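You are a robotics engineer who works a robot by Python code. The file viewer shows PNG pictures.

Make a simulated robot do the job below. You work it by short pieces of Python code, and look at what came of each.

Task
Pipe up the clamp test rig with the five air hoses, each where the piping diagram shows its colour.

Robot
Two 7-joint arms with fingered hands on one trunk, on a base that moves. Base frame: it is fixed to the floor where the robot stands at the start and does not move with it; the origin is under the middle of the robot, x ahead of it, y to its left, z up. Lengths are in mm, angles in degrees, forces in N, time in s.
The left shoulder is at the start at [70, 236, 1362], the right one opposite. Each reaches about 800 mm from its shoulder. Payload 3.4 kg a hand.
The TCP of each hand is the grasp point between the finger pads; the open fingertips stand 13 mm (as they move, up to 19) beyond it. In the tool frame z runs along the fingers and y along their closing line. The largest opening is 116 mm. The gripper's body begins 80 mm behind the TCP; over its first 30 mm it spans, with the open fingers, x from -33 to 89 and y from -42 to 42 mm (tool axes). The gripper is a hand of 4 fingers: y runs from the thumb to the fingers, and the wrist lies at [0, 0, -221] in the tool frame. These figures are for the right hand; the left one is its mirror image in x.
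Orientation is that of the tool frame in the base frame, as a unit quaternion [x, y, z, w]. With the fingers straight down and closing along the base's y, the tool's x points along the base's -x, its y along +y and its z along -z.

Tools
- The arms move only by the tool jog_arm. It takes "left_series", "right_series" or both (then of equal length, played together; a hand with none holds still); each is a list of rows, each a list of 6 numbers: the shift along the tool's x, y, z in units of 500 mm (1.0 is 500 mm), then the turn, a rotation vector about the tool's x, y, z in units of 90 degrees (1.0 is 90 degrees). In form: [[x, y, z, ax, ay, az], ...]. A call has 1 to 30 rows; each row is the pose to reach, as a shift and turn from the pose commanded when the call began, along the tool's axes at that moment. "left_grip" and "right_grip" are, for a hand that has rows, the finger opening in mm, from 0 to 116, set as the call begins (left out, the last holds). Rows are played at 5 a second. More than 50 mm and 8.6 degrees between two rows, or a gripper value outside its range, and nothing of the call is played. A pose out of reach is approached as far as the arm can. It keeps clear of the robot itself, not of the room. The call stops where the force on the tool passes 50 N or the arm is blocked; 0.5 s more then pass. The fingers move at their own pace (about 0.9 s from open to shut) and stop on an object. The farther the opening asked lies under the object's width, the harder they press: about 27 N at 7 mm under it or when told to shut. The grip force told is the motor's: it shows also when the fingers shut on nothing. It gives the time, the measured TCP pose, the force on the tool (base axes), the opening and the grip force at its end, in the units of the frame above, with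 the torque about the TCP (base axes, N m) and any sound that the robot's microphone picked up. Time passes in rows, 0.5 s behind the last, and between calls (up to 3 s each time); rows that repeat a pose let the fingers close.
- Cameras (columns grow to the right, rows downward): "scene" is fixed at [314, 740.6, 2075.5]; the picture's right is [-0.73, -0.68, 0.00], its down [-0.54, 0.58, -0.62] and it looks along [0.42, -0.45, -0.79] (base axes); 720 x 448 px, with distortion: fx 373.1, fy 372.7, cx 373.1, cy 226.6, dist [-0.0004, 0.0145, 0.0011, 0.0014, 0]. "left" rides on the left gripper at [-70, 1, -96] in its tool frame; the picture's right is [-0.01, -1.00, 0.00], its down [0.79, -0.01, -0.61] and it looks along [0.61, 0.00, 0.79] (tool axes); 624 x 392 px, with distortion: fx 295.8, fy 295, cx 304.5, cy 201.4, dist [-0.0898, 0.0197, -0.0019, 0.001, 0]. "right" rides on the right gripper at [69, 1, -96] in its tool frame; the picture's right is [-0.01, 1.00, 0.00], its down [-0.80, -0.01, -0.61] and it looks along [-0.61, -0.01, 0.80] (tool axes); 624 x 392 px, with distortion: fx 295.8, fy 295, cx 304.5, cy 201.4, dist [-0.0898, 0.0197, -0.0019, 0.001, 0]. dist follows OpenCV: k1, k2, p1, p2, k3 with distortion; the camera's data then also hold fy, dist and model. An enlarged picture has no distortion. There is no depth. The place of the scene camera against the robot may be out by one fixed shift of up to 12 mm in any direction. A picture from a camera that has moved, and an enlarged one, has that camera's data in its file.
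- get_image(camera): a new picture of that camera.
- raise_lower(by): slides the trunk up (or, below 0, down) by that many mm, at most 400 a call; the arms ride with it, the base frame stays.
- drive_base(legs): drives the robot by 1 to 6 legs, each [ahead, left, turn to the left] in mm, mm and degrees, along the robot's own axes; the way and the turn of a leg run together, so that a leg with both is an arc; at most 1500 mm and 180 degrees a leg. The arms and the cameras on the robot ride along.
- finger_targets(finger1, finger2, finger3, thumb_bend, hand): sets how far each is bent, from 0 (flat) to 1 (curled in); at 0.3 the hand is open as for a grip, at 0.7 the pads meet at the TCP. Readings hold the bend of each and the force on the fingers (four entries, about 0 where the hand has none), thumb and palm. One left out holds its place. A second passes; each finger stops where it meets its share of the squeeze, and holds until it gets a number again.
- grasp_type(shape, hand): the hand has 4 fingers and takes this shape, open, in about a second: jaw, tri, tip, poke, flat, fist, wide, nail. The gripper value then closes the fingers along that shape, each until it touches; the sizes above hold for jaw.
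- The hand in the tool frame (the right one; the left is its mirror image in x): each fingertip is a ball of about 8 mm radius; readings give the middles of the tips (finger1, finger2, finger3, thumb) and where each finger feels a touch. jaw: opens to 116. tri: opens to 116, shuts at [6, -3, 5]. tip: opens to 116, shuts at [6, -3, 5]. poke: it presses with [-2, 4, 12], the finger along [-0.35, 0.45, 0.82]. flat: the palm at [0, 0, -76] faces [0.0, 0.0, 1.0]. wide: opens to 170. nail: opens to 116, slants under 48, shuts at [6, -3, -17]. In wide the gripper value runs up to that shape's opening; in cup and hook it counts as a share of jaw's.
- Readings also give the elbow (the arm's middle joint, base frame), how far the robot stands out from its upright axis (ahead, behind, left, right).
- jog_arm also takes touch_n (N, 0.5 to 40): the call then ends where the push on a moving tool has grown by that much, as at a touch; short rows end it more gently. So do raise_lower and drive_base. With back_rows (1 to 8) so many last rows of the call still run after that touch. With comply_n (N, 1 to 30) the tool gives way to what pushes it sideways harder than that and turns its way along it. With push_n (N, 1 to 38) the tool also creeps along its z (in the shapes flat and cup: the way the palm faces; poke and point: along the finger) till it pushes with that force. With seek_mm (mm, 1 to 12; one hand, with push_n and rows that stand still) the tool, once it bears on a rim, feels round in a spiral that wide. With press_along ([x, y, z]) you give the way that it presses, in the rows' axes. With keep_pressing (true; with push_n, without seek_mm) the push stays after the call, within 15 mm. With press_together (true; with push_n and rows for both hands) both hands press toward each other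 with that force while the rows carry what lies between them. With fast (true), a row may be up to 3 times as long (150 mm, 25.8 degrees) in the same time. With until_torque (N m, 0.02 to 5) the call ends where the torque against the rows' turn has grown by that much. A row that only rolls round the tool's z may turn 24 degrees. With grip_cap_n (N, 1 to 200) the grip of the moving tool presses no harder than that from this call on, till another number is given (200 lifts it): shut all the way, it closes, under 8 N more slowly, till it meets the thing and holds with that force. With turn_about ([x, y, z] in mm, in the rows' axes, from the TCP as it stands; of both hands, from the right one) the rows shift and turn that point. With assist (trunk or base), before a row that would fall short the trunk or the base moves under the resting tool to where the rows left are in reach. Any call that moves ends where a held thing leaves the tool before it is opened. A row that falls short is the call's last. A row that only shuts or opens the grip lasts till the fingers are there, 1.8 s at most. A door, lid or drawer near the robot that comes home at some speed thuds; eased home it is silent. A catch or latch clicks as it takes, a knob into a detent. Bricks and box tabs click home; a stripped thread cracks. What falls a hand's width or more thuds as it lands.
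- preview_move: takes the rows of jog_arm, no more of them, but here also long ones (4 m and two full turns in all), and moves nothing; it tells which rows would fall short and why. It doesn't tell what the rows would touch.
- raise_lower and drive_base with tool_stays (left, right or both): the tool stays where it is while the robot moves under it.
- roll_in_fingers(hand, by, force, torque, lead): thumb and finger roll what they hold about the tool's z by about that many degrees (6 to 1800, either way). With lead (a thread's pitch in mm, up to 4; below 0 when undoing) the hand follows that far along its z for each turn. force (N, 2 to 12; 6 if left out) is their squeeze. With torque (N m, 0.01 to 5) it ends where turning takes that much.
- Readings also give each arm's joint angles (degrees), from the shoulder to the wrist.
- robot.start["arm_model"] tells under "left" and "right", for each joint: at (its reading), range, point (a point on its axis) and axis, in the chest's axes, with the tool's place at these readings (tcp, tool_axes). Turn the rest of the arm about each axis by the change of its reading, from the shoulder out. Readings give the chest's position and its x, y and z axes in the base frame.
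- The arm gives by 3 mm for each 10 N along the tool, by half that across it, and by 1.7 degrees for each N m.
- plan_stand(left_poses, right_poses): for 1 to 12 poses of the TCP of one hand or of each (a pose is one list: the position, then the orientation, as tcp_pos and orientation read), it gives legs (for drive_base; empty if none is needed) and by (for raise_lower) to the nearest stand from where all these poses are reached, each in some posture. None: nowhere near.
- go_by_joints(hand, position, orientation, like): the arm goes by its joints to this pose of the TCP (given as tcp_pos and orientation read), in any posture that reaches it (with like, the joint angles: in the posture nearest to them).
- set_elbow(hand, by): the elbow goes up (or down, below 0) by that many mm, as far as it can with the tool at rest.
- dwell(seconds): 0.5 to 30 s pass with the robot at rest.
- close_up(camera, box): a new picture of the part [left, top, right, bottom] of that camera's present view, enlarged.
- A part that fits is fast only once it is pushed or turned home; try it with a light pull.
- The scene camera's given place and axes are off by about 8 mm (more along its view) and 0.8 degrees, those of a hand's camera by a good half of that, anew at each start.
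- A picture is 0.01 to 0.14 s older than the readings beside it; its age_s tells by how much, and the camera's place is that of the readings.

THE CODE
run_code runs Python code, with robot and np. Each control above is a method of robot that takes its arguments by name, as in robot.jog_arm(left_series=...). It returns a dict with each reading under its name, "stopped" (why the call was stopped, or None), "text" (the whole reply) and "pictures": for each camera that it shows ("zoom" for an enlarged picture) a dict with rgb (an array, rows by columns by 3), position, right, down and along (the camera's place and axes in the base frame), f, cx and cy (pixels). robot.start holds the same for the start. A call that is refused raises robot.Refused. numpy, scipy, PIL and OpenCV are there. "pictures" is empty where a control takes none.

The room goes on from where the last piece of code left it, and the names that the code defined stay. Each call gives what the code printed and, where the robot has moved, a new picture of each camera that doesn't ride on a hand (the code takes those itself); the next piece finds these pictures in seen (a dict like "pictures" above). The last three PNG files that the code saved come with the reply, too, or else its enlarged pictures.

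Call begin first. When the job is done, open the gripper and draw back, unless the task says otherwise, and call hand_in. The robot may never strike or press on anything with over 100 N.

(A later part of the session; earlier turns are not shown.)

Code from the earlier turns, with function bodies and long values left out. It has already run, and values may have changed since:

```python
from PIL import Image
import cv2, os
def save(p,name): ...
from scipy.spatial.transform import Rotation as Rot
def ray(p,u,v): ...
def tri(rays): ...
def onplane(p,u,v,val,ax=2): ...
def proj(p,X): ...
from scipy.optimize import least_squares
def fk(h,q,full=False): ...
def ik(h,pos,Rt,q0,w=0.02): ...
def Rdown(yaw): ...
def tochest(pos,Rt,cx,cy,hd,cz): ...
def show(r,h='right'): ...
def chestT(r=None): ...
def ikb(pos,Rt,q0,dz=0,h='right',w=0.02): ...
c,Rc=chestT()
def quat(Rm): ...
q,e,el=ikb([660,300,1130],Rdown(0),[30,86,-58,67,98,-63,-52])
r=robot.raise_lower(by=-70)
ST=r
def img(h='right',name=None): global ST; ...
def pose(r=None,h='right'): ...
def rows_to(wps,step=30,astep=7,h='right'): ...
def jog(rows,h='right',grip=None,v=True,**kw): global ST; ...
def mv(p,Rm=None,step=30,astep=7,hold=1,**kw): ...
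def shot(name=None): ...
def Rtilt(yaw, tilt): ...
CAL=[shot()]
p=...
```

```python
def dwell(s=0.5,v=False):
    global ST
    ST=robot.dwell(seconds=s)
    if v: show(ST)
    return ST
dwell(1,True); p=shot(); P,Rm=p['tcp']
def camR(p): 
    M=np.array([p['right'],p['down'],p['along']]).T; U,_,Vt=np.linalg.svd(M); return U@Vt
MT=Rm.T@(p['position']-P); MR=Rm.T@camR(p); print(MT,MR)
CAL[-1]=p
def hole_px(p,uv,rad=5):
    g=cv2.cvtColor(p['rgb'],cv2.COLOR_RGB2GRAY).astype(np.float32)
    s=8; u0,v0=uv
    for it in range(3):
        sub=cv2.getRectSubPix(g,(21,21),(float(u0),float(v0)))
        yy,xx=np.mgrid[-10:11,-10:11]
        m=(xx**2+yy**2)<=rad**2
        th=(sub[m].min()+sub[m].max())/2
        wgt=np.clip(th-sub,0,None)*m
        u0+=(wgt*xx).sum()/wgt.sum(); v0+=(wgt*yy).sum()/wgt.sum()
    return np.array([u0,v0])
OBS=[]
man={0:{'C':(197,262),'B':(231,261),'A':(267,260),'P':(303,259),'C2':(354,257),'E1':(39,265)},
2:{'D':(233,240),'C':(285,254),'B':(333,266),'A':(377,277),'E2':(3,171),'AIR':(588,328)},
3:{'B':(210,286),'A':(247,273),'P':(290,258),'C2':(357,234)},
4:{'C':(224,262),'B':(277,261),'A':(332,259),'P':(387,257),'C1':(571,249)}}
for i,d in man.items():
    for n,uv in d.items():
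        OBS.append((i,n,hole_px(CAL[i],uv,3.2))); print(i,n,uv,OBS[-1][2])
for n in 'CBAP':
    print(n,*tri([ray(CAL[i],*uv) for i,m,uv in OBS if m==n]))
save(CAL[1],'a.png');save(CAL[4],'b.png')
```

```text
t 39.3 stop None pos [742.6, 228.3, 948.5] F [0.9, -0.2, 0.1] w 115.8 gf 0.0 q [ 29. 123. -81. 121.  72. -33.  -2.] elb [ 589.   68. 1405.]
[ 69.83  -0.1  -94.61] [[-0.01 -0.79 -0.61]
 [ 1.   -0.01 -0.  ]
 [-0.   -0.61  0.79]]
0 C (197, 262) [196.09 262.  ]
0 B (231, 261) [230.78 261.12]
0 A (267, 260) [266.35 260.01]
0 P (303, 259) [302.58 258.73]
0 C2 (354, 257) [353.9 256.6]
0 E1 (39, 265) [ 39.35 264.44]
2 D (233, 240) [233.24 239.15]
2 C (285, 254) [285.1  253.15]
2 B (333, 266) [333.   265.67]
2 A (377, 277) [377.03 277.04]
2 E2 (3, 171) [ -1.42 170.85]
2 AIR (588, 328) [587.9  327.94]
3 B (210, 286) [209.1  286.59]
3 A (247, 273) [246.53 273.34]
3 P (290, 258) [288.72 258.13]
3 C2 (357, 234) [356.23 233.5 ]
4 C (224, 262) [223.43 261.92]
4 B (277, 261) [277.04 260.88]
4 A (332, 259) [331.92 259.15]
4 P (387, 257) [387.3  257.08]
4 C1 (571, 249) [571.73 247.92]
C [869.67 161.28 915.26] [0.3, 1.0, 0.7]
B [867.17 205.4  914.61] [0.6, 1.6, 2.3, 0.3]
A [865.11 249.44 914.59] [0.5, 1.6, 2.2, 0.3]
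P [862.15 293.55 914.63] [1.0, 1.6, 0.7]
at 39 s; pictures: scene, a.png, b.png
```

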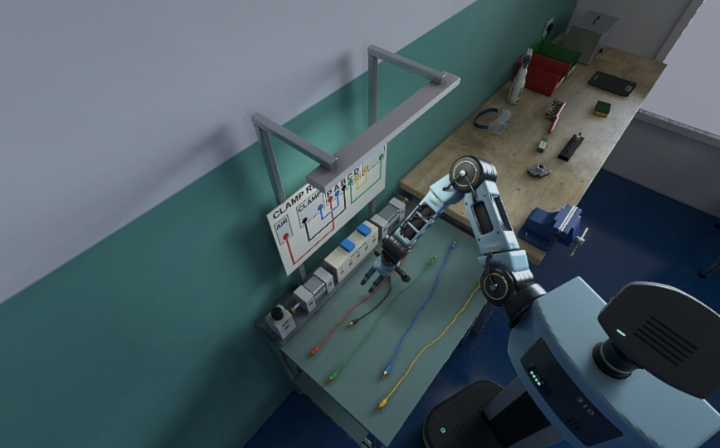

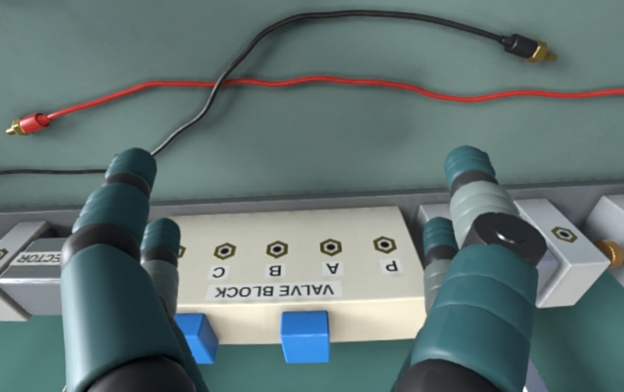

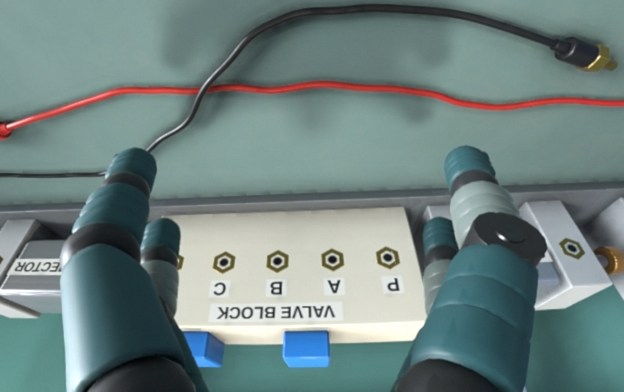

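```python
PORT={'C':[869.67,161.28,915],'B':[867.17,205.4,915],'A':[865.11,249.44,915],'P':[862.15,293.55,915],'D':[872.2,117.2,915]}
for p,Rm in [([800,225,930],Rdown(3)),([800,180,990],Rdown(50)),([800,270,990],Rdown(-45)),([720,225,1000],Rtilt(0,-12)),([700,200,960],Rtilt(0,25))]:
    mv(p,Rm); dwell(); CAL.append(shot())
def sheet(ims,name,cols=2,scale=1):
    ims=[i['rgb'] if isinstance(i,dict) else i for i in ims]
    h=max(i.shape[0] for i in ims);w=max(i.shape[1] for i in ims)
    rows=(len(ims)+cols-1)//cols; o=np.zeros((rows*h,cols*w,3),np.uint8)
    for k,i in enumerate(ims): o[k//cols*h:k//cols*h+i.shape[0],k%cols*w:k%cols*w+i.shape[1]]=i
    if scale!=1:o=cv2.resize(o,None,fx=scale,fy=scale,interpolation=cv2.INTER_CUBIC)
    Image.fromarray(o).save(name)
ims=[]
for i in [1,5,6,7,8,9]:
    im=CAL[i]['rgb'].copy()
    for n,X in PORT.items():
        uv=proj(CAL[i],X)[0]; 
        cv2.circle(im,(int(round(uv[0])),int(round(uv[1]))),1,(255,0,0),-1)
    ims.append(im)
sheet(ims,'a.png')
```

```text
t 40.5 stop None pos [799.9, 225.5, 930.3] F [-0.1, -0.9, -0.1] w 115.8 gf 0.0 q [ 35. 110. -81.  91. 112. -48. -49.] elb [ 614.   87. 1348.]
t 42.9 stop None pos [799.6, 179.1, 988.6] F [-0.5, -0.1, 0.7] w 115.8 gf 0.0 q [  43.  122.  -85.   96.  114.  -54. -103.] elb [ 580.   48. 1383.]
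t 46.7 stop None pos [799.9, 271.0, 990.3] F [0.7, -0.3, -1.1] w 115.8 gf 0.0 q [ 28. 114. -65.  95. 111. -56.   5.] elb [ 611.   92. 1372.]
t 49.1 stop None pos [718.8, 223.7, 1000.7] F [-0.3, 0.2, 0.1] w 115.8 gf 0.0 q [ 39. 123. -78. 105. 120. -62. -47.] elb [ 584.   53. 1390.]
t 51.5 stop None pos [700.7, 201.1, 960.2] F [0.6, -0.1, -0.2] w 115.8 gf 0.2 q [ 36. 130. -94. 137.  34. -39.  28.] elb [ 560.   43. 1418.]
at 52 s; pictures: scene, a.png
```

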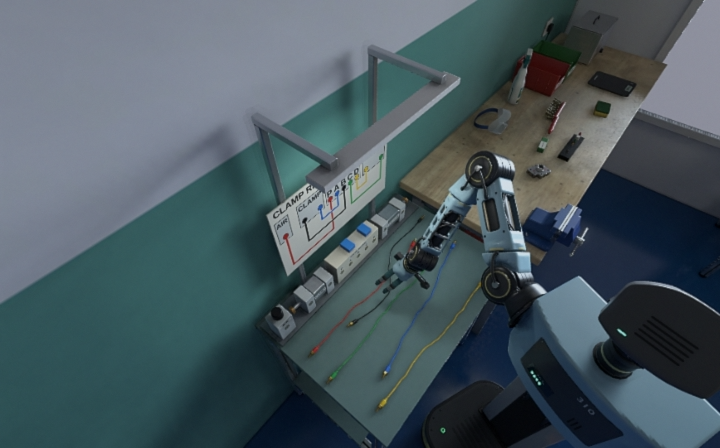

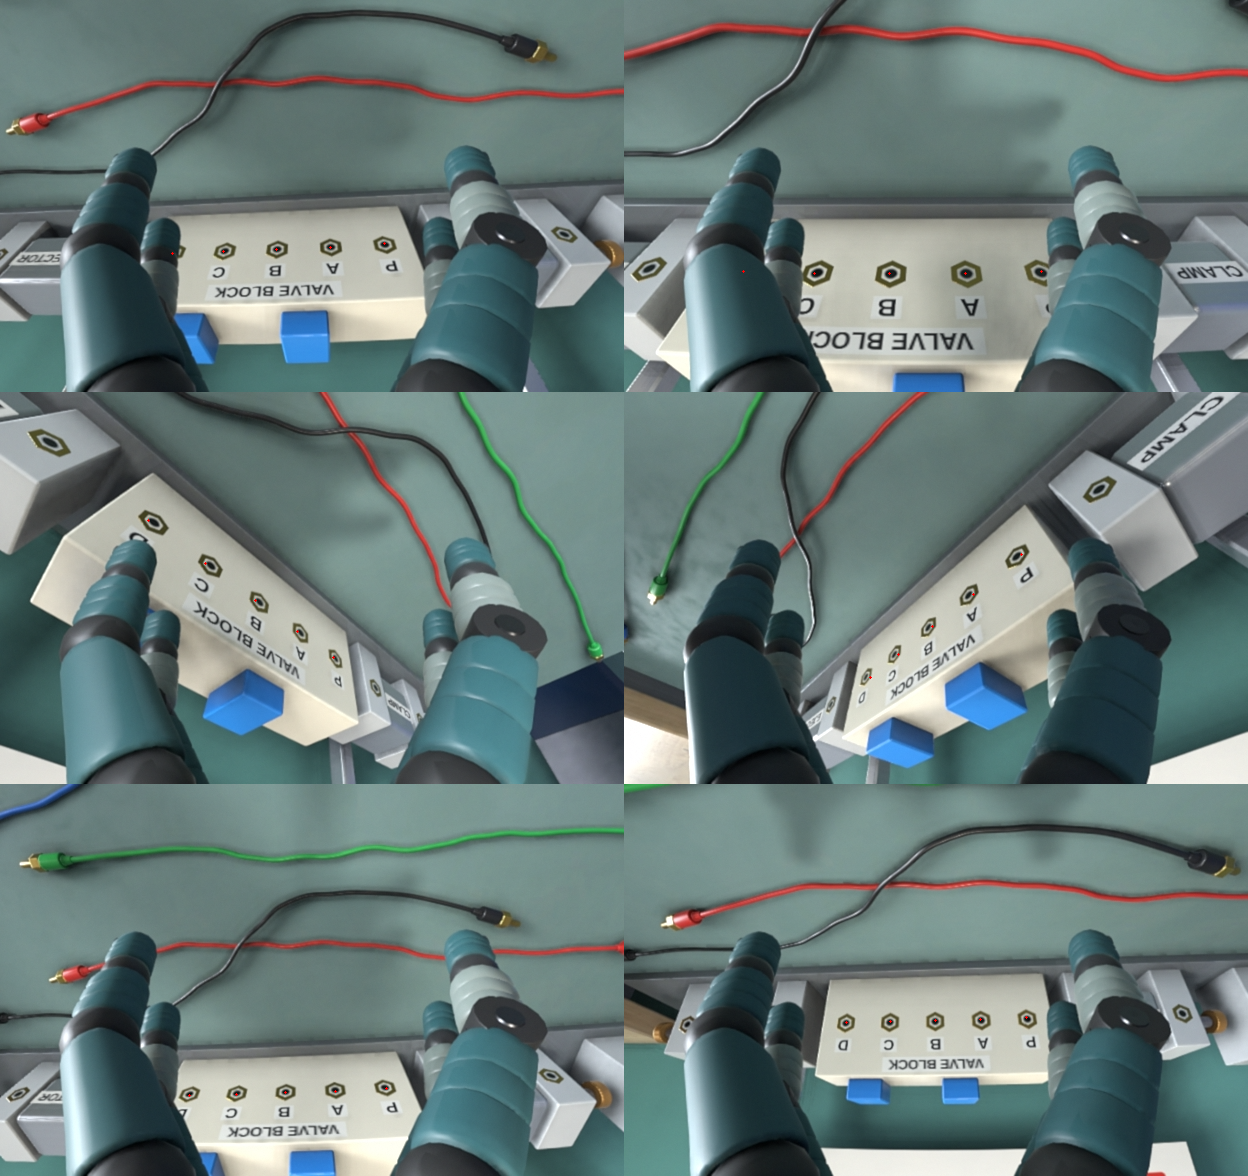

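```python
man2={1:{'C':(225,250),'B':(277,249),'A':(330,247),'P':(384,245),'C1':(564,234)},
5:{'E1':(25,269),'C':(194,273),'B':(267,273),'A':(342,273)},
6:{'E1':(48,50),'D':(153,130),'C':(210,173),'B':(259,210),'A':(300,241),'P':(335,267),'C2':(376,295)},
7:{'D':(242,285),'C':(270,262),'B':(304,235),'A':(344,203),'P':(393,164),'C2':(475,97)},
8:{'E2':(18,309),'C':(237,309),'B':(285,308),'A':(335,306),'P':(385,303),'C1':(550,292)},
9:{'E2':(63,241),'D':(222,238),'C':(266,238),'B':(311,237),'A':(357,236),'P':(403,235),'C1':(558,229)}}
OBS=[o for o in OBS if not(o[0]==2 and o[1]=='E2') and not (o[0]==0 and o[1]=='E1')]
OBS.append((0,'E2',np.array([39.35,264.44])))
for i,d in man2.items():
    for n,uv in d.items():
        o=hole_px(CAL[i],uv,4.5 if i==5 else 3.2); OBS.append((i,n,o))
        if np.linalg.norm(o-uv)>1.5: print('far',i,n,uv,o)
names=['E2','E1','D','C','B','A','P','C2','C1','AIR']
y0=dict(zip(names,[-62,50,117,161,205,249,293,355,460,570]))
def corr(p,x,mode):
    q=dict(p)
    if mode==0: Rc=camR(p); pc=np.array(p['position'])
    else: P,Rm=p['tcp']; Rc=Rm@MR; pc=P+Rm@MT
    q['position']=pc+Rc@x[:3]; Rn=Rc@Rot.from_rotvec(np.radians(x[3:6])).as_matrix()
    q['right'],q['down'],q['along']=Rn.T
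    return q
def ports(x):
    x0,z0,a=x[6:9]
    return {n:np.array([x0-np.tan(np.radians(a))*(x[9+k]-200),x[9+k],z0]) for k,n in enumerate(names)}
for mode in (1,0):
    def f(x):
        PP=ports(x); cs=[corr(p,x,mode) for p in CAL]
        return np.r_[np.concatenate([proj(cs[i],PP[n])[0]-uv for i,n,uv in OBS]),x[:3]/4,x[3:6]/0.5]
    s=least_squares(f,np.r_[np.zeros(6),867,915,3,[y0[n] for n in names]],loss='soft_l1')
    print(mode,s.x[:9],'rms',np.sqrt(np.mean(s.fun[:-6]**2)),np.sqrt(np.diag(np.linalg.inv(s.jac.T@s.jac)))[:9])
    print(ports(s.x))
    res=s.fun[:-6].reshape(-1,2)
    for i in range(len(CAL)): print(i,[ (o[1],*r_.round(1).tolist()) for o,r_ in zip(OBS,res) if o[0]==i])
XC=s.x[:6].copy(); PORT=ports(s.x)
```

```text
1 [  2.31  -5.35  -5.42  -0.25  -0.02  -0.12 866.25 911.97   2.8 ] rms 0.5799521278321054 [0.68 1.03 1.26 0.14 0.14 0.14 0.36 1.31 0.22]
{'E2': array([879.24, -65.6 , 911.97]), 'E1': array([873.68,  48.23, 911.97]), 'D': array([870.32, 116.86, 911.97]), 'C': array([868.12, 161.87, 911.97]), 'B': array([865.91, 207.01, 911.97]), 'A': array([863.7 , 252.21, 911.97]), 'P': array([861.5 , 297.29, 911.97]), 'C2': array([858.41, 360.47, 911.97]), 'C1': array([853.76, 455.56, 911.97]), 'AIR': array([848.22, 568.88, 911.97])}
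0 [('C', 0.0, -0.3), ('B', -0.0, -0.3), ('A', -0.0, -0.2), ('P', -0.1, -0.1), ('C2', -0.2, 0.1), ('E2', 0.1, -0.7)]
1 [('C', -0.1, -0.6), ('B', -0.4, -0.6), ('A', -0.6, -0.8), ('P', -0.9, -0.9), ('C1', -1.6, -1.4)]
2 [('D', -1.0, -1.6), ('C', -1.3, -1.5), ('B', -1.3, -1.3), ('A', -1.5, -1.3), ('AIR', -0.0, 0.1)]
3 [('B', 0.1, -0.1), ('A', -0.0, 0.0), ('P', -0.3, 0.3), ('C2', -0.7, 0.6)]
4 [('C', 0.2, -0.1), ('B', 0.1, -0.2), ('A', 0.1, -0.0), ('P', -0.1, 0.1), ('C1', 0.2, 0.0)]
5 [('E1', -0.1, 0.2), ('C', -0.3, 0.4), ('B', -0.2, 0.2), ('A', -0.4, 0.2)]
6 [('E1', 0.3, -0.4), ('D', 0.5, 0.2), ('C', 0.3, 0.3), ('B', 0.5, 0.4), ('A', 0.5, 0.6), ('P', 0.5, 0.7), ('C2', 0.4, 0.8)]
7 [('D', 0.6, -0.2), ('C', 0.6, -0.4), ('B', 0.5, -0.3), ('A', 0.7, -0.5), ('P', 0.4, -0.3), ('C2', 0.2, -0.2)]
8 [('E2', 0.3, 1.0), ('C', 0.4, 0.8), ('B', 0.5, 0.7), ('A', 0.5, 0.6), ('P', 0.4, 0.6), ('C1', 0.7, 0.4)]
9 [('E2', -0.5, 0.3), ('D', -0.0, 0.3), ('C', -0.1, 0.4), ('B', -0.2, 0.4), ('A', -0.1, 0.3), ('P', -0.3, 0.4), ('C1', 0.1, 0.3)]
0 [ -0.2   -5.2   -3.91   0.1    0.23  -0.51 864.84 911.09   3.52] rms 0.6563633033733913 [0.72 1.1  1.14 0.16 0.15 0.16 0.41 1.2  0.24]
{'E2': array([881.15, -65.25, 911.09]), 'E1': array([874.21,  47.63, 911.09]), 'D': array([869.99, 116.23, 911.09]), 'C': array([867.2 , 161.53, 911.09]), 'B': array([864.45, 206.35, 911.09]), 'A': array([861.7 , 251.05, 911.09]), 'P': array([858.95, 295.79, 911.09]), 'C2': array([855.09, 358.49, 911.09]), 'C1': array([849.37, 451.6 , 911.09]), 'AIR': array([842.92, 556.45, 911.09])}
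0 [('C', 0.3, -0.5), ('B', 0.3, -0.6), ('A', 0.2, -0.6), ('P', 0.2, -0.6), ('C2', 0.3, -0.7), ('E2', 0.2, -0.4)]
1 [('C', -0.8, 0.1), ('B', -0.8, 0.1), ('A', -0.7, 0.0), ('P', -0.5, -0.1), ('C1', -0.2, -0.4)]
2 [('D', -0.1, -1.1), ('C', 0.3, -0.9), ('B', 0.5, -0.8), ('A', 0.4, -0.8), ('AIR', 0.1, -0.5)]
3 [('B', -0.3, 1.6), ('A', -0.3, 1.4), ('P', -0.3, 1.2), ('C2', -0.1, 0.7)]
4 [('C', 0.4, 0.1), ('B', 0.4, -0.0), ('A', 0.4, 0.1), ('P', 0.5, 0.2), ('C1', 1.1, 0.1)]
5 [('E1', -2.4, -1.0), ('C', -0.9, -0.9), ('B', -0.4, -1.1), ('A', -0.2, -1.1)]
6 [('E1', 0.2, 0.9), ('D', -0.0, 0.8), ('C', 0.1, 1.0), ('B', 0.1, 0.9), ('A', -0.0, 0.8), ('P', 0.0, 0.9), ('C2', 0.2, 1.0)]
7 [('D', 1.4, 0.6), ('C', 1.7, 0.0), ('B', 1.6, 0.0), ('A', 1.4, -0.2), ('P', 0.8, 0.0), ('C2', -0.1, 0.2)]
8 [('E2', -0.5, 0.4), ('C', -0.1, 0.2), ('B', -0.0, 0.1), ('A', -0.2, 0.0), ('P', -0.1, 0.0), ('C1', -0.3, -0.1)]
9 [('E2', 0.3, -0.4), ('D', -0.5, -0.2), ('C', -0.2, -0.1), ('B', -0.4, -0.1), ('A', -0.5, -0.1), ('P', -0.7, 0.0), ('C1', -0.5, 0.1)]
at 52 s; pictures: none, as the robot has not moved
```

```python
MT=np.mean([p['tcp'][1].T@(p['position']-p['tcp'][0]) for p in CAL],0)
MR=Rot.from_matrix([p['tcp'][1].T@camR(p) for p in CAL]).mean().as_matrix(); print(MT,MR)
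def corr(p,x=None,mode=2):
    x=XC if x is None else x
    q=dict(p); P,Rm=p['tcp']
    Rc=Rot.from_matrix([camR(p),Rm@MR]).mean().as_matrix(); pc=(np.array(p['position'])+P+Rm@MT)/2
    q['position']=pc+Rc@x[:3]; Rn=Rc@Rot.from_rotvec(np.radians(x[3:6])).as_matrix()
    q['right'],q['down'],q['along']=Rn.T
    Rt=Rc@MR.T; q['T']=(pc-Rt@MT,Rt)
    return q
mode=2
s=least_squares(f,s.x,loss='soft_l1'); print(s.x[:9],np.sqrt(np.mean(s.fun[:-6]**2)))
XC=s.x[:6].copy(); PORT=ports(s.x); print(PORT)
C=[corr(p) for p in CAL]
print('black L sleeve',tri([ray(C[0],384,131),ray(C[1],520,46),ray(C[3],313,29),ray(C[4],576,53),ray(C[8],489,131)]))
print('black L tip',tri([ray(C[0],411,135),ray(C[1],555,57),ray(C[3],359,20),ray(C[4],615,66),ray(C[8],520,140)]))
mv([735,330,960],Rdown(75)); dwell(); p=corr(shot('a.png'))
im=p['rgb'].copy(); P,Rm=p['T']
for t in ST['right_fingertips']:
    uv=proj(p,P+Rm@np.array(t))[0]; cv2.circle(im,(int(round(uv[0])),int(round(uv[1]))),2,(255,0,0),-1)
sheet([im],'a.png',1,2)
```

```text
[ 69.58   0.17 -94.5 ] [[-0.01 -0.79 -0.61]
 [ 1.   -0.01 -0.01]
 [-0.   -0.61  0.79]]
[  0.94  -5.41  -4.71  -0.11   0.13  -0.29 865.52 911.59   3.16] 0.5020291248341477
{'E2': array([880.17, -65.43, 911.59]), 'E1': array([873.9 ,  48.06, 911.59]), 'D': array([870.12, 116.56, 911.59]), 'C': array([867.63, 161.71, 911.59]), 'B': array([865.15, 206.68, 911.59]), 'A': array([862.67, 251.61, 911.59]), 'P': array([860.2 , 296.48, 911.59]), 'C2': array([856.73, 359.4 , 911.59]), 'C1': array([851.54, 453.42, 911.59]), 'AIR': array([845.53, 562.32, 911.59])}
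black L sleeve (array([716.07, 386.06, 857.61]), [1.0, 0.7, 1.0, 0.4, 0.7])
black L tip (array([722.87, 416.97, 857.15]), [1.5, 0.6, 0.6, 0.6, 0.3])
t 55.0 stop None pos [734.6, 331.5, 960.9] F [0.0, 0.6, -0.3] w 115.8 gf 0.1 q [  8. 113. -48. 106. 107. -47. -97.] elb [ 626.  125. 1382.]
at 56 s; pictures: scene, a.png
```

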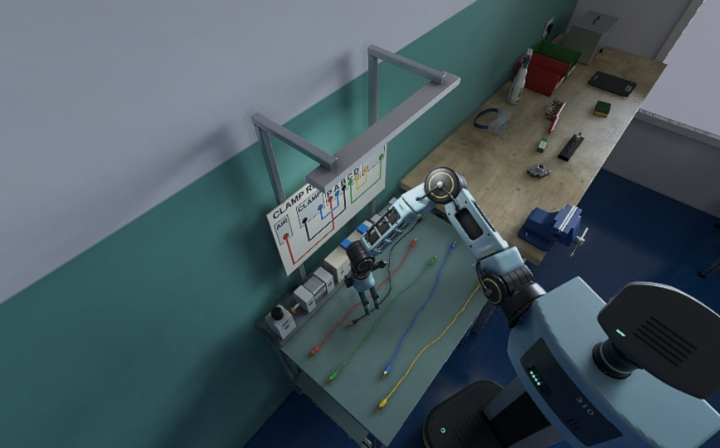

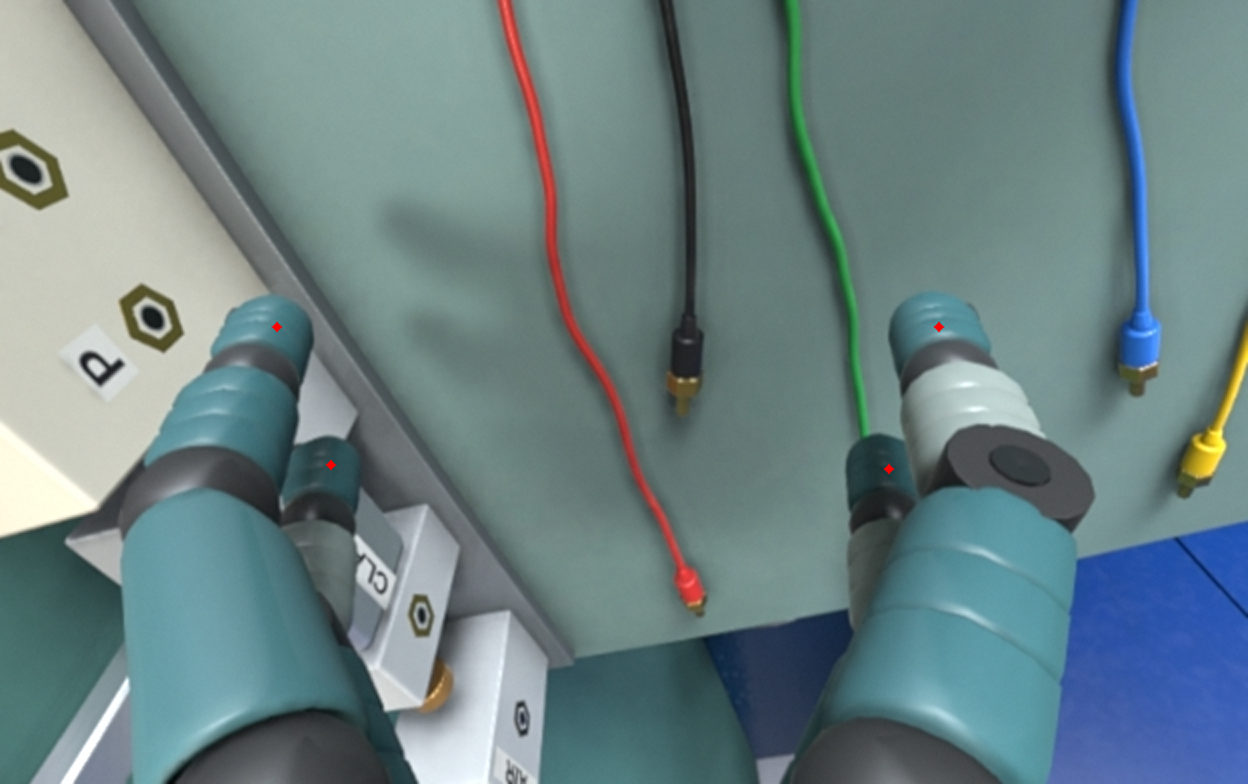

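```python
def zoom(p,uv,half=50,name=None,cam='right'):
    u,v=uv; hw=half*1.6
    box=[int(max(0,u-hw)),int(max(0,v-half)),int(min(623,u+hw)),int(min(391,v+half))]
    z=robot.close_up(camera=cam,box=box)['pictures']['zoom']
    # carry correction over
    Rraw=p['raw_R']; Rc=np.array([p['right'],p['down'],p['along']]).T; D=Rc@Rraw.T
    z=dict(z); z['position']=p['position']
    for k in('right','down','along'): z[k]=D@np.array(z[k])
    if name: save(z,name)
    return z
def look(name=None,wait=True):
    if wait: dwell()
    p=shot(); q=corr(p); q['raw_R']=camR(p)
    if name: sheet([q],name,1,2)
    return q
def pinch2tcp(X,yaw):  # X: point to be between the front pair of tips
    return np.array(X,float)-Rdown(yaw)@np.array([-19,0,4.5])
yaw=77.6
mv(pinch2tcp([716,386,895],yaw),Rdown(yaw),grip=40)
p=look('a.png'); uv=proj(p,[716,386,857])[0]; print(uv); z=zoom(p,uv,50,'b.png'); print(z['rgb'].shape,z['f'],z['cx'],z['cy'])
```

```text
t 56.9 stop None pos [710.6, 366.4, 898.5] F [0.0, 0.5, -0.3] w 45.1 gf 6.1 q [  1.  97. -38. 102.  89. -53. -87.] elb [ 640.  135. 1306.]
[301.87 191.81]
(388, 624, 3) 1134.7 325.7 234.4
at 57 s; pictures: scene, a.png, b.png
```

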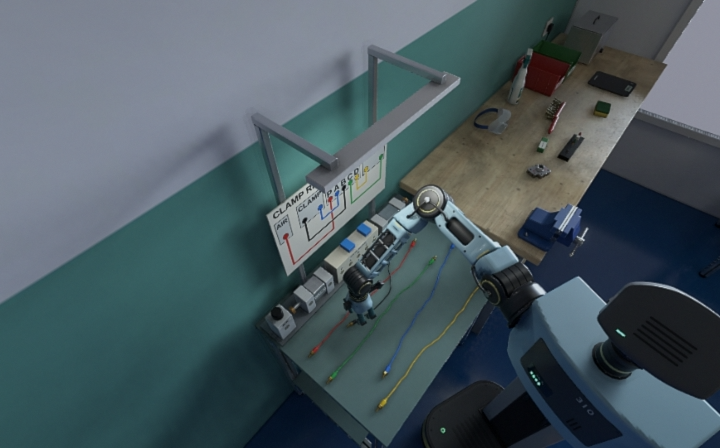

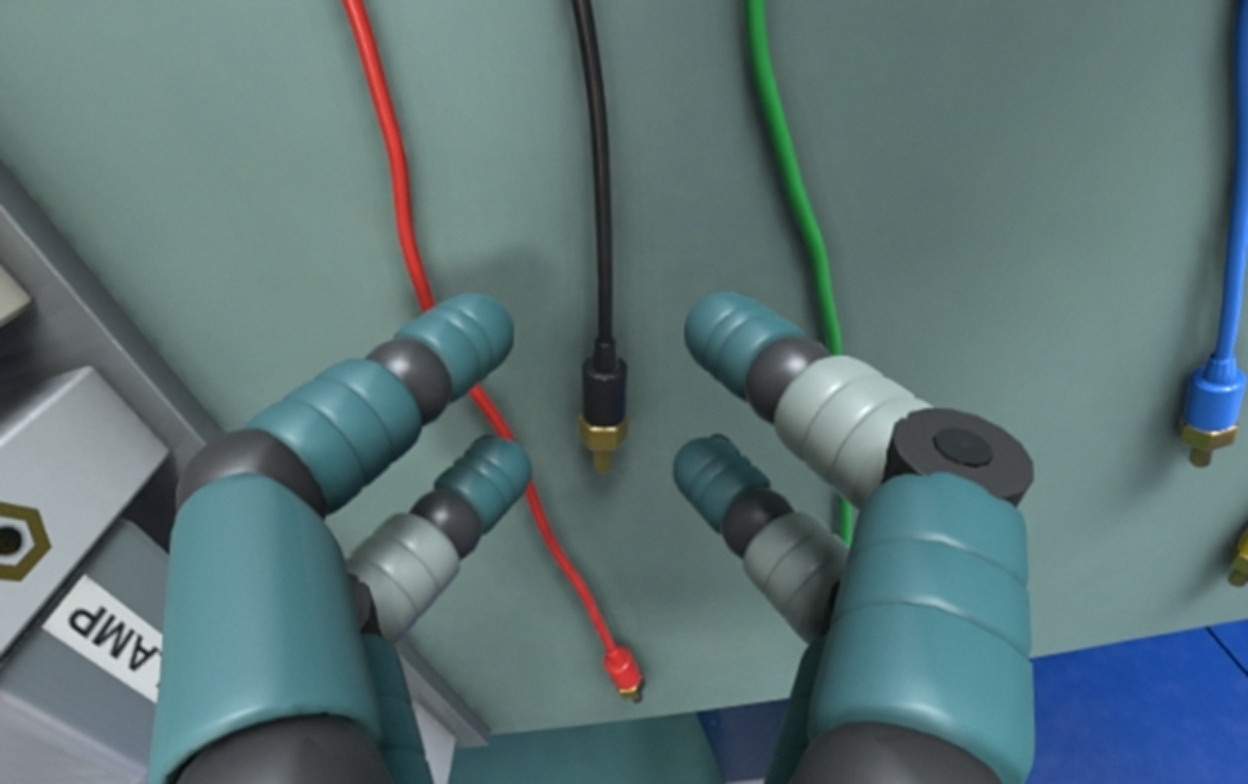

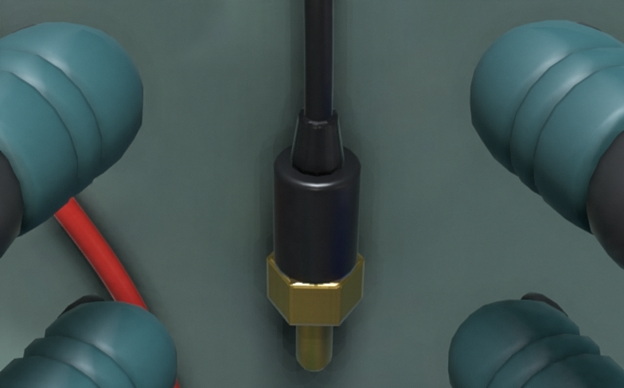

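```python
for n,uv in [('relief',(318,115)),('sleeve rear',(317,162)),('hex rear',(315,258)),('hex front',(315,293)),('tip',(314,366)),('hose',(319,0))]:
    print(n,onplane(z,*uv,857))
a=onplane(z,317,162,857); b=onplane(z,314,366,857); d=(b-a)/np.linalg.norm(b-a); yaw=np.degrees(np.arctan2(d[1],d[0])); print(yaw,np.linalg.norm(b-a))
G=a+d*9
mv(pinch2tcp([G[0],G[1],872],yaw),Rdown(yaw),grip=30)
mv(pinch2tcp([G[0],G[1],852],yaw),Rdown(yaw),step=2,touch_n=3)
print(ST['text'])
p=look('a.png'); z=zoom(p,(302,225),50,'b.png')
```

```text
relief [712.47 372.25 857.  ]
sleeve rear [714.38 379.92 857.  ]
hex rear [718.67 397.09 857.  ]
hex front [720.27 403.95 857.  ]
tip [724.01 419.33 857.  ]
hose [708.4 355.2 857. ]
76.27499463822441 40.575367422030645
t 58.1 stop None pos [712.3, 369.7, 877.3] F [-0.7, 0.4, 0.0] w 28.6 gf 0.0 q [  1.  92. -38.  99.  86. -53. -87.] elb [ 643.  134. 1283.]
t 60.6 stop stopped in row 10 (right hand): the force on the tool changed by as much as was asked; the commanded pose now lies on the row's line, as far along as the tool got pos [714.2, 371.4, 863.9] F [0.6, -0.1, 0.0] w 29.7 gf 0.1 q [  1.  89. -38.  97.  83. -54. -86.] elb [ 640.  133. 1265.]
clock: 60.6
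left_tcp_pos: [-27.9, 597.3, 1458.3]
left_orientation: [-0.576, 0.818, -0.001, -0.001]
left_wrist_force: [0.2, -0.6, 0.3]
left_torque: [-0.01, -0.01, -0.01]
left_width: 115.0
left_gripper_force: 0.1
left_shape: jaw
left_bend: [0.3, 0.3, 0.3, 0.31]
left_finger forces: [0.0, 0.0, 0.0, 0.1, 0.1, 0.0]
left_fingertips: [[-18.5, 65.0, 4.6], [18.5, 66.5, 3.9], [18.5, -66.0, 4.8], [-19.4, -66.2, 3.2]]
left_joint angles: [9.9, 146.0, 28.3, 88.9, -26.5, 115.3, -64.9]
left_elbow: [-207.2, 398.7, 1525.7]
right_tcp_pos: [714.2, 371.4, 863.9]
right_orientation: [-0.62, 0.785, -0.002, 0.001]
right_wrist_force: [0.6, -0.1, 0.0]
right_torque: [-0.01, 0.03, -0.02]
right_width: 29.7
right_gripper_force: 0.1
right_shape: jaw
right_bend: [0.6, 0.6, 0.6, 0.6]
right_finger forces: [0.0, 0.1, 0.0, 0.0, 0.3, 0.0]
right_fingertips: [[18.3, 22.8, 4.8], [-19.0, 23.8, 4.4], [-19.1, -23.2, 5.0], [19.5, -23.1, 4.5]]
right_joint angles: [0.9, 88.7, -37.7, 97.1, 82.7, -53.7, -86.2]
right_elbow: [639.6, 133.4, 1265.1]
right joints allow a turn about the tool's z of: [250.0, -80.0]
trunk travel left (down, up): [-799.0, 141.0]
robot x, y, heading: [130.9, 221.5, 70.2]
stands out: [396.0, 263.0, 451.0, 570.0]
chest position: [131.2, 221.4, 1292.5]
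chest axes: [[0.3388, 0.9409, -0.0014], [-0.9409, 0.3388, 0.001], [0.0014, 0.001, 1.0]]
stopped in row 10 (right hand): the force on the tool changed by as much as was asked; the commanded pose now lies on the row's line, as far along as the tool got
at 61 s; pictures: scene, a.png, b.png
```

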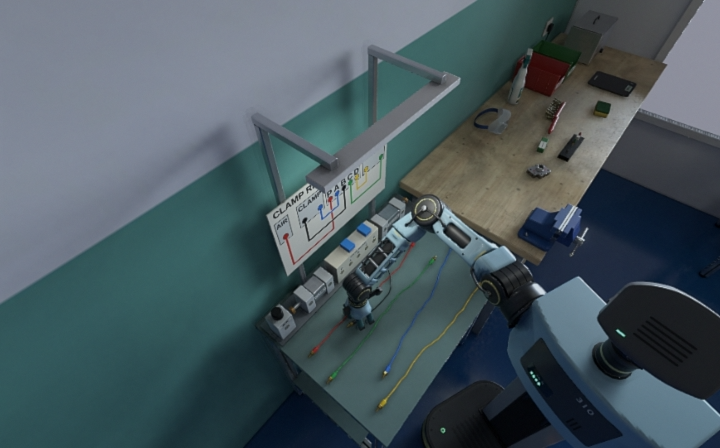

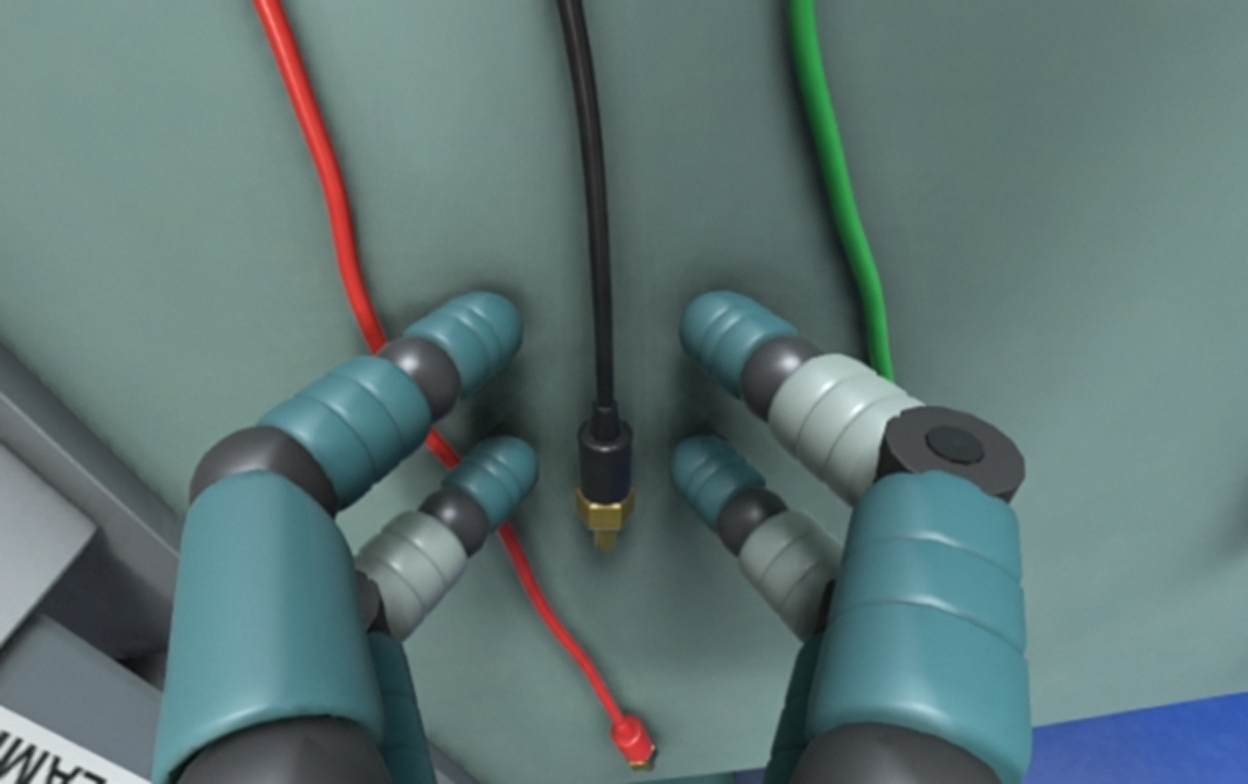

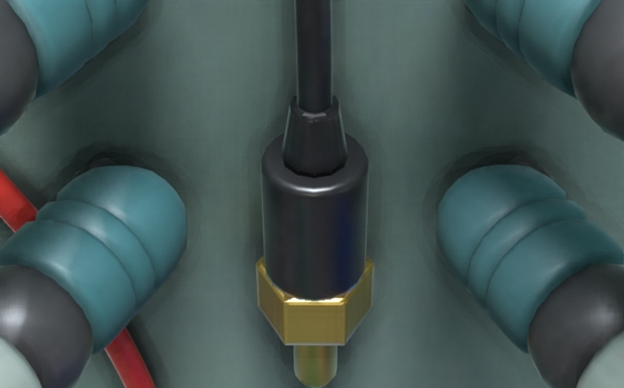

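```python
def fing():
    print('tips',ST['right_fingertips'],'ff',ST['right_finger forces'],'bend',ST['right_bend'])
jog([[0]*6]*3,grip=18); jog([[0]*6]*4,grip=0); fing()
p=look('a.png'); z=zoom(p,(302,215),65,'b.png')
P,Rm=pose(); mv(P+[0,0,25],step=6); fing()
p=look(); z=zoom(p,(302,215),65,'c.png')
```

```text
t 62.7 stop None pos [712.7, 371.4, 864.0] F [0.3, 0.3, 1.8] w 18.4 gf 0.1 q [  1.  89. -38.  97.  83. -54. -86.] elb [ 638.  135. 1266.]
t 64.7 stop None pos [712.0, 371.9, 865.4] F [0.0, -0.1, 4.9] w 0.1 gf 5.1 q [  1.  89. -38.  97.  83. -54. -86.] elb [ 641.  137. 1269.]
tips [[18.7, 8.0, 6.0], [-18.9, 10.9, 4.7], [-19.1, -8.8, 3.7], [19.6, -5.1, 4.7]] ff [0.0, 14.7, 15.4, 0.0, 0.1, 0.0] bend [0.7, 0.68, 0.69, 0.7]
t 66.7 stop None pos [712.2, 370.9, 889.4] F [-0.2, 0.0, 0.0] w 0.1 gf 5.3 q [  1.  94. -38. 100.  86. -54. -86.] elb [ 639.  135. 1293.]
tips [[18.7, 8.0, 6.0], [-19.2, 12.7, 3.7], [-18.9, -9.6, 4.0], [18.7, -5.9, 6.1]] ff [0.0, 3.6, 3.9, 0.0, 0.0, 0.0] bend [0.69, 0.67, 0.69, 0.7]
at 67 s; pictures: scene, a.png, b.png, c.png
```

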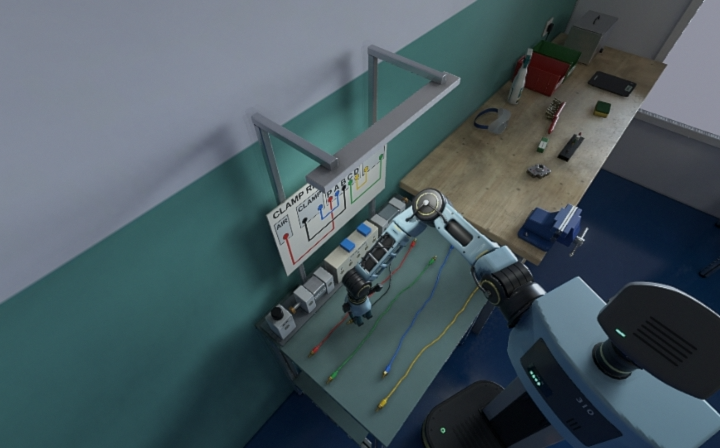

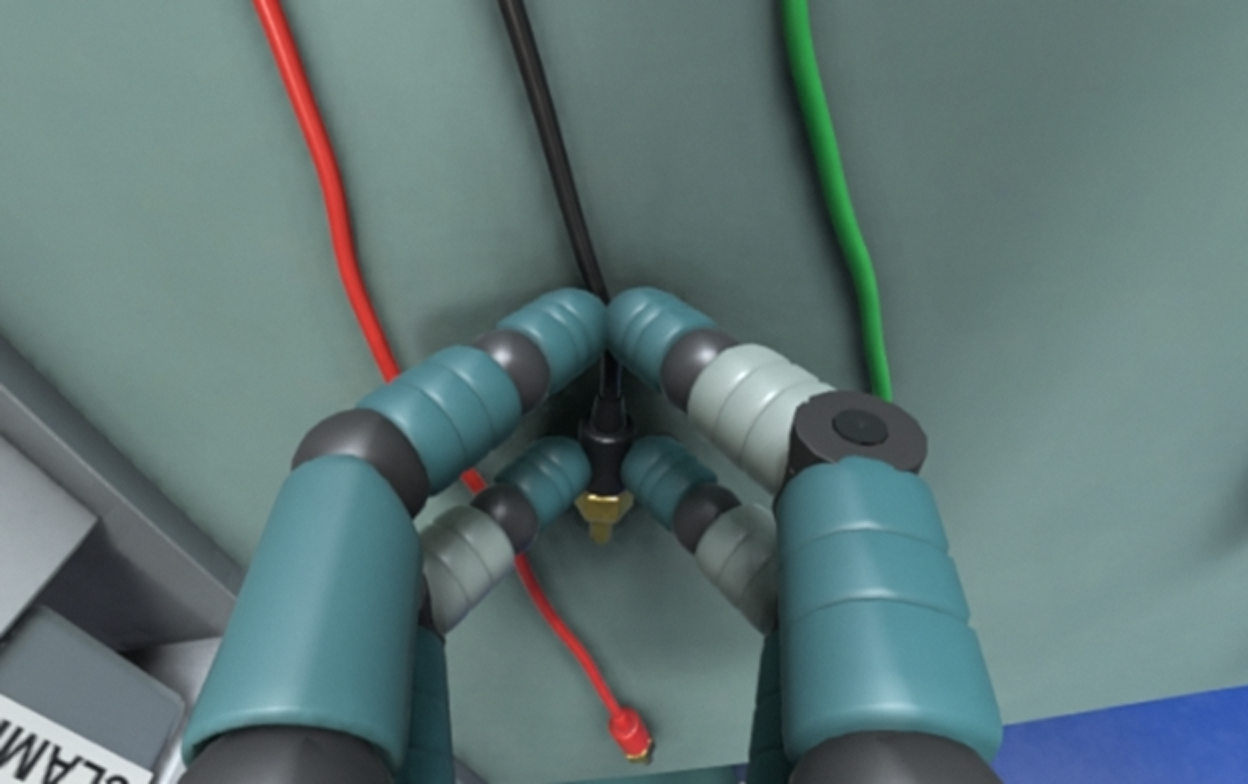

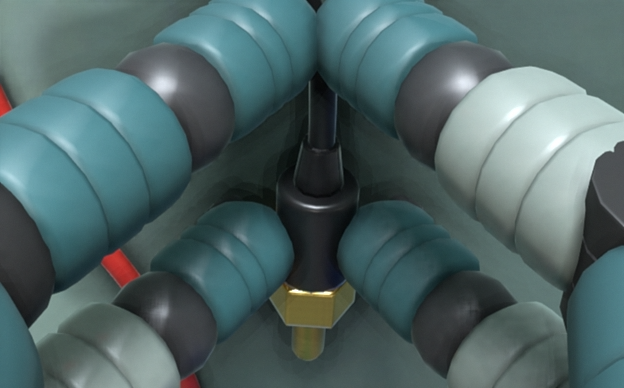

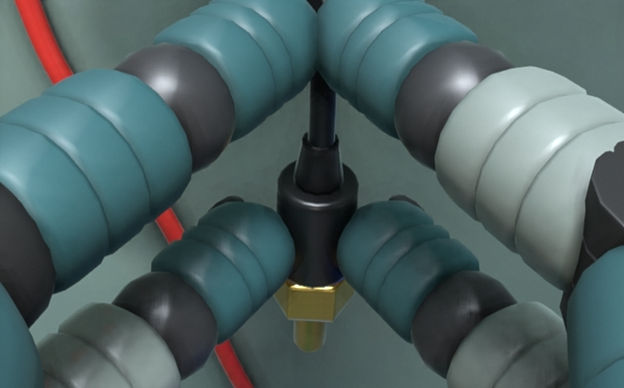

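```python
P,Rm=pose(); mv([P[0],P[1],867],step=6); jog([[0]*6]*3,grip=22); fing()
jog([[0]*6]*4,push_n=8); fing()
p=look(); z=zoom(p,(302,215),65,'a.png')
jog([[0]*6]*8,push_n=8,grip=0); fing(); print(ST['text'][-400:])
p=look(); z=zoom(p,(302,215),65,'b.png')
P,Rm=pose(); mv(P+[0,0,25],step=6); fing()
p=look(); z=zoom(p,(302,215),65,'c.png')
```

```text
t 68.3 stop None pos [713.3, 371.6, 866.1] F [-0.2, -0.2, 1.6] w 0.1 gf 4.7 q [  1.  89. -38.  97.  83. -54. -86.] elb [ 639.  134. 1267.]
t 69.8 stop None pos [713.1, 372.0, 865.7] F [0.0, -0.7, -0.8] w 22.5 gf 0.0 q [  1.  89. -38.  97.  83. -54. -86.] elb [ 639.  134. 1267.]
tips [[19.1, 19.2, 4.1], [-18.4, 19.3, 5.4], [-19.4, -19.1, 4.0], [17.6, -19.0, 4.6]] ff [0.0, 0.0, 0.0, 0.1, 0.0, 0.0] bend [0.62, 0.62, 0.62, 0.63]
t 70.8 stop None pos [712.9, 372.7, 862.9] F [0.4, -0.6, 8.5] w 23.2 gf 0.0 q [  1.  88. -38.  97.  82. -54. -86.] elb [ 639.  135. 1265.]
tips [[19.1, 19.2, 4.1], [-20.1, 19.5, 3.6], [-19.4, -19.1, 4.0], [19.2, -19.1, 4.7]] ff [0.8, 3.4, 0.0, 0.0, 4.1, 0.1] bend [0.63, 0.63, 0.62, 0.62]
t 73.5 stop None pos [713.5, 372.5, 865.0] F [-0.7, -0.7, 6.7] w 0.1 gf 5.5 q [  1.  89. -38.  97.  83. -54. -86.] elb [ 642.  135. 1264.]
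tips [[19.0, 7.9, 5.8], [-19.1, 11.8, 4.3], [-18.6, -11.3, 3.9], [19.1, -3.9, 4.2]] ff [0.0, 12.2, 10.8, 0.0, 0.1, 0.1] bend [0.7, 0.68, 0.68, 0.7]
[0.9, 88.6, -37.5, 96.9, 82.7, -53.6, -86.4]
right_elbow: [641.6, 135.3, 1264.4]
right joints allow a turn about the tool's z of: [250.0, -80.0]
trunk travel left (down, up): [-799.0, 141.0]
robot x, y, heading: [130.9, 221.5, 70.2]
stands out: [395.0, 263.0, 453.0, 568.0]
chest position: [128.5, 222.5, 1292.1]
chest axes: [[0.3388, 0.9408, -0.0006], [-0.9408, 0.3388, -0.0002], [0.0, 0.0006, 1.0]]
t 75.7 stop None pos [712.6, 371.6, 888.7] F [-0.2, -0.2, -0.6] w 0.1 gf 5.1 q [  1.  93. -38. 100.  86. -54. -86.] elb [ 642.  138. 1291.]
tips [[19.0, 7.9, 5.8], [-18.4, 9.8, 4.0], [-18.6, -11.3, 3.9], [19.1, -3.9, 4.2]] ff [0.0, 3.8, 3.4, 0.1, 0.1, 0.1] bend [0.69, 0.68, 0.68, 0.7]
at 76 s; pictures: scene, a.png, b.png, c.png
```

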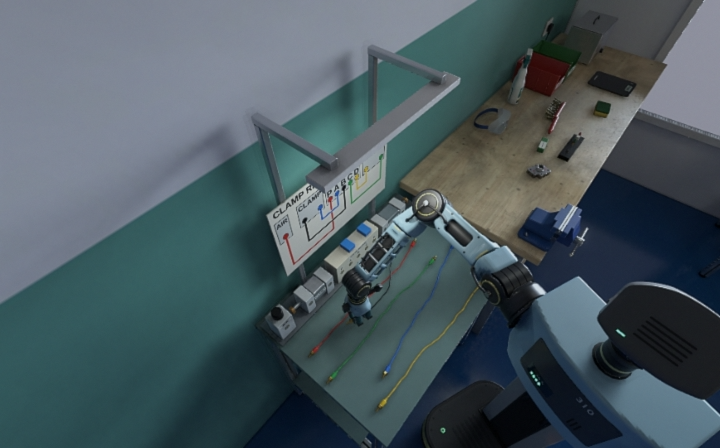

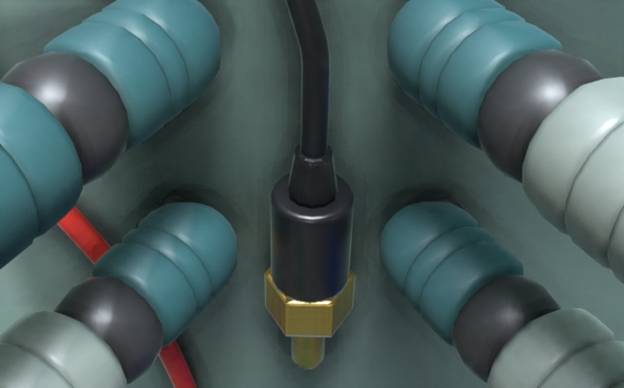

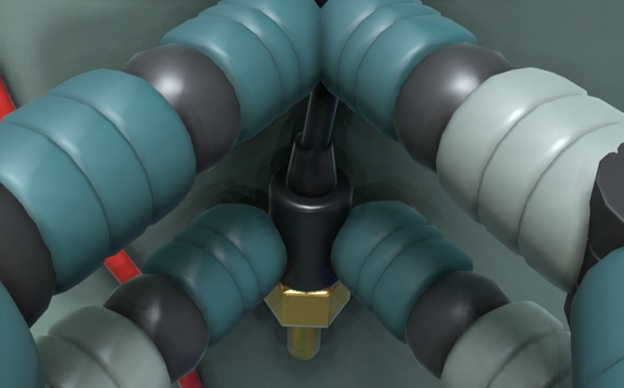

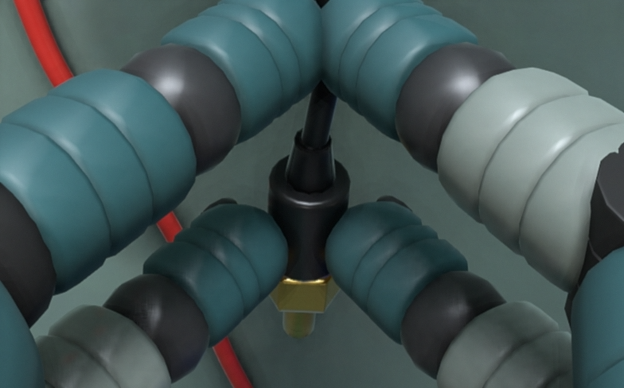

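```python
P,Rm=pose(); mv([P[0],P[1],868],step=6); jog([[0]*6]*3,grip=24); 
mv([P[0],P[1],930],step=20)
ST=robot.grasp_type(shape='nail',hand='right'); jog([[0]*6]*4,grip=24); fing()
p=look('a.png')
def toolpt(p,u,v,val,ax=0):
    P,Rm=p['T']; o,d=ray(p,u,v); o=Rm.T@(o-P); d=Rm.T@d
    return o+d*(val-o[ax])/d[ax]
z=zoom(p,(302,200),65,'b.png')
```

```text
t 78.4 stop None pos [713.3, 372.3, 871.5] F [-0.3, -1.8, 9.3] w 0.1 gf 5.1 q [  1.  90. -37.  98.  83. -54. -86.] elb [ 639.  136. 1274.]
t 80.7 stop None pos [714.6, 372.5, 869.8] F [0.5, -0.2, 0.0] w 24.5 gf 0.0 q [  1.  90. -38.  98.  84. -54. -86.] elb [ 640.  135. 1276.]
t 82.2 stop None pos [710.4, 370.4, 925.3] F [0.8, -0.1, 0.5] w 24.5 gf 0.0 q [  3. 101. -38. 105.  93. -54. -86.] elb [ 638.  135. 1327.]
t 85.5 stop None pos [710.6, 370.5, 925.5] F [0.3, 0.6, -0.1] w 23.2 gf 0.0 q [  3. 101. -38. 105.  93. -54. -86.] elb [ 638.  135. 1327.]
tips [[19.4, 19.9, -16.5], [-19.5, 20.2, -17.1], [-18.3, -20.0, -17.6], [19.0, -19.9, -17.0]] ff [0.0, 0.0, 0.0, 0.0, 0.0, 0.0] bend [0.66, 0.67, 0.67, 0.48]
at 86 s; pictures: scene, a.png, b.png
```

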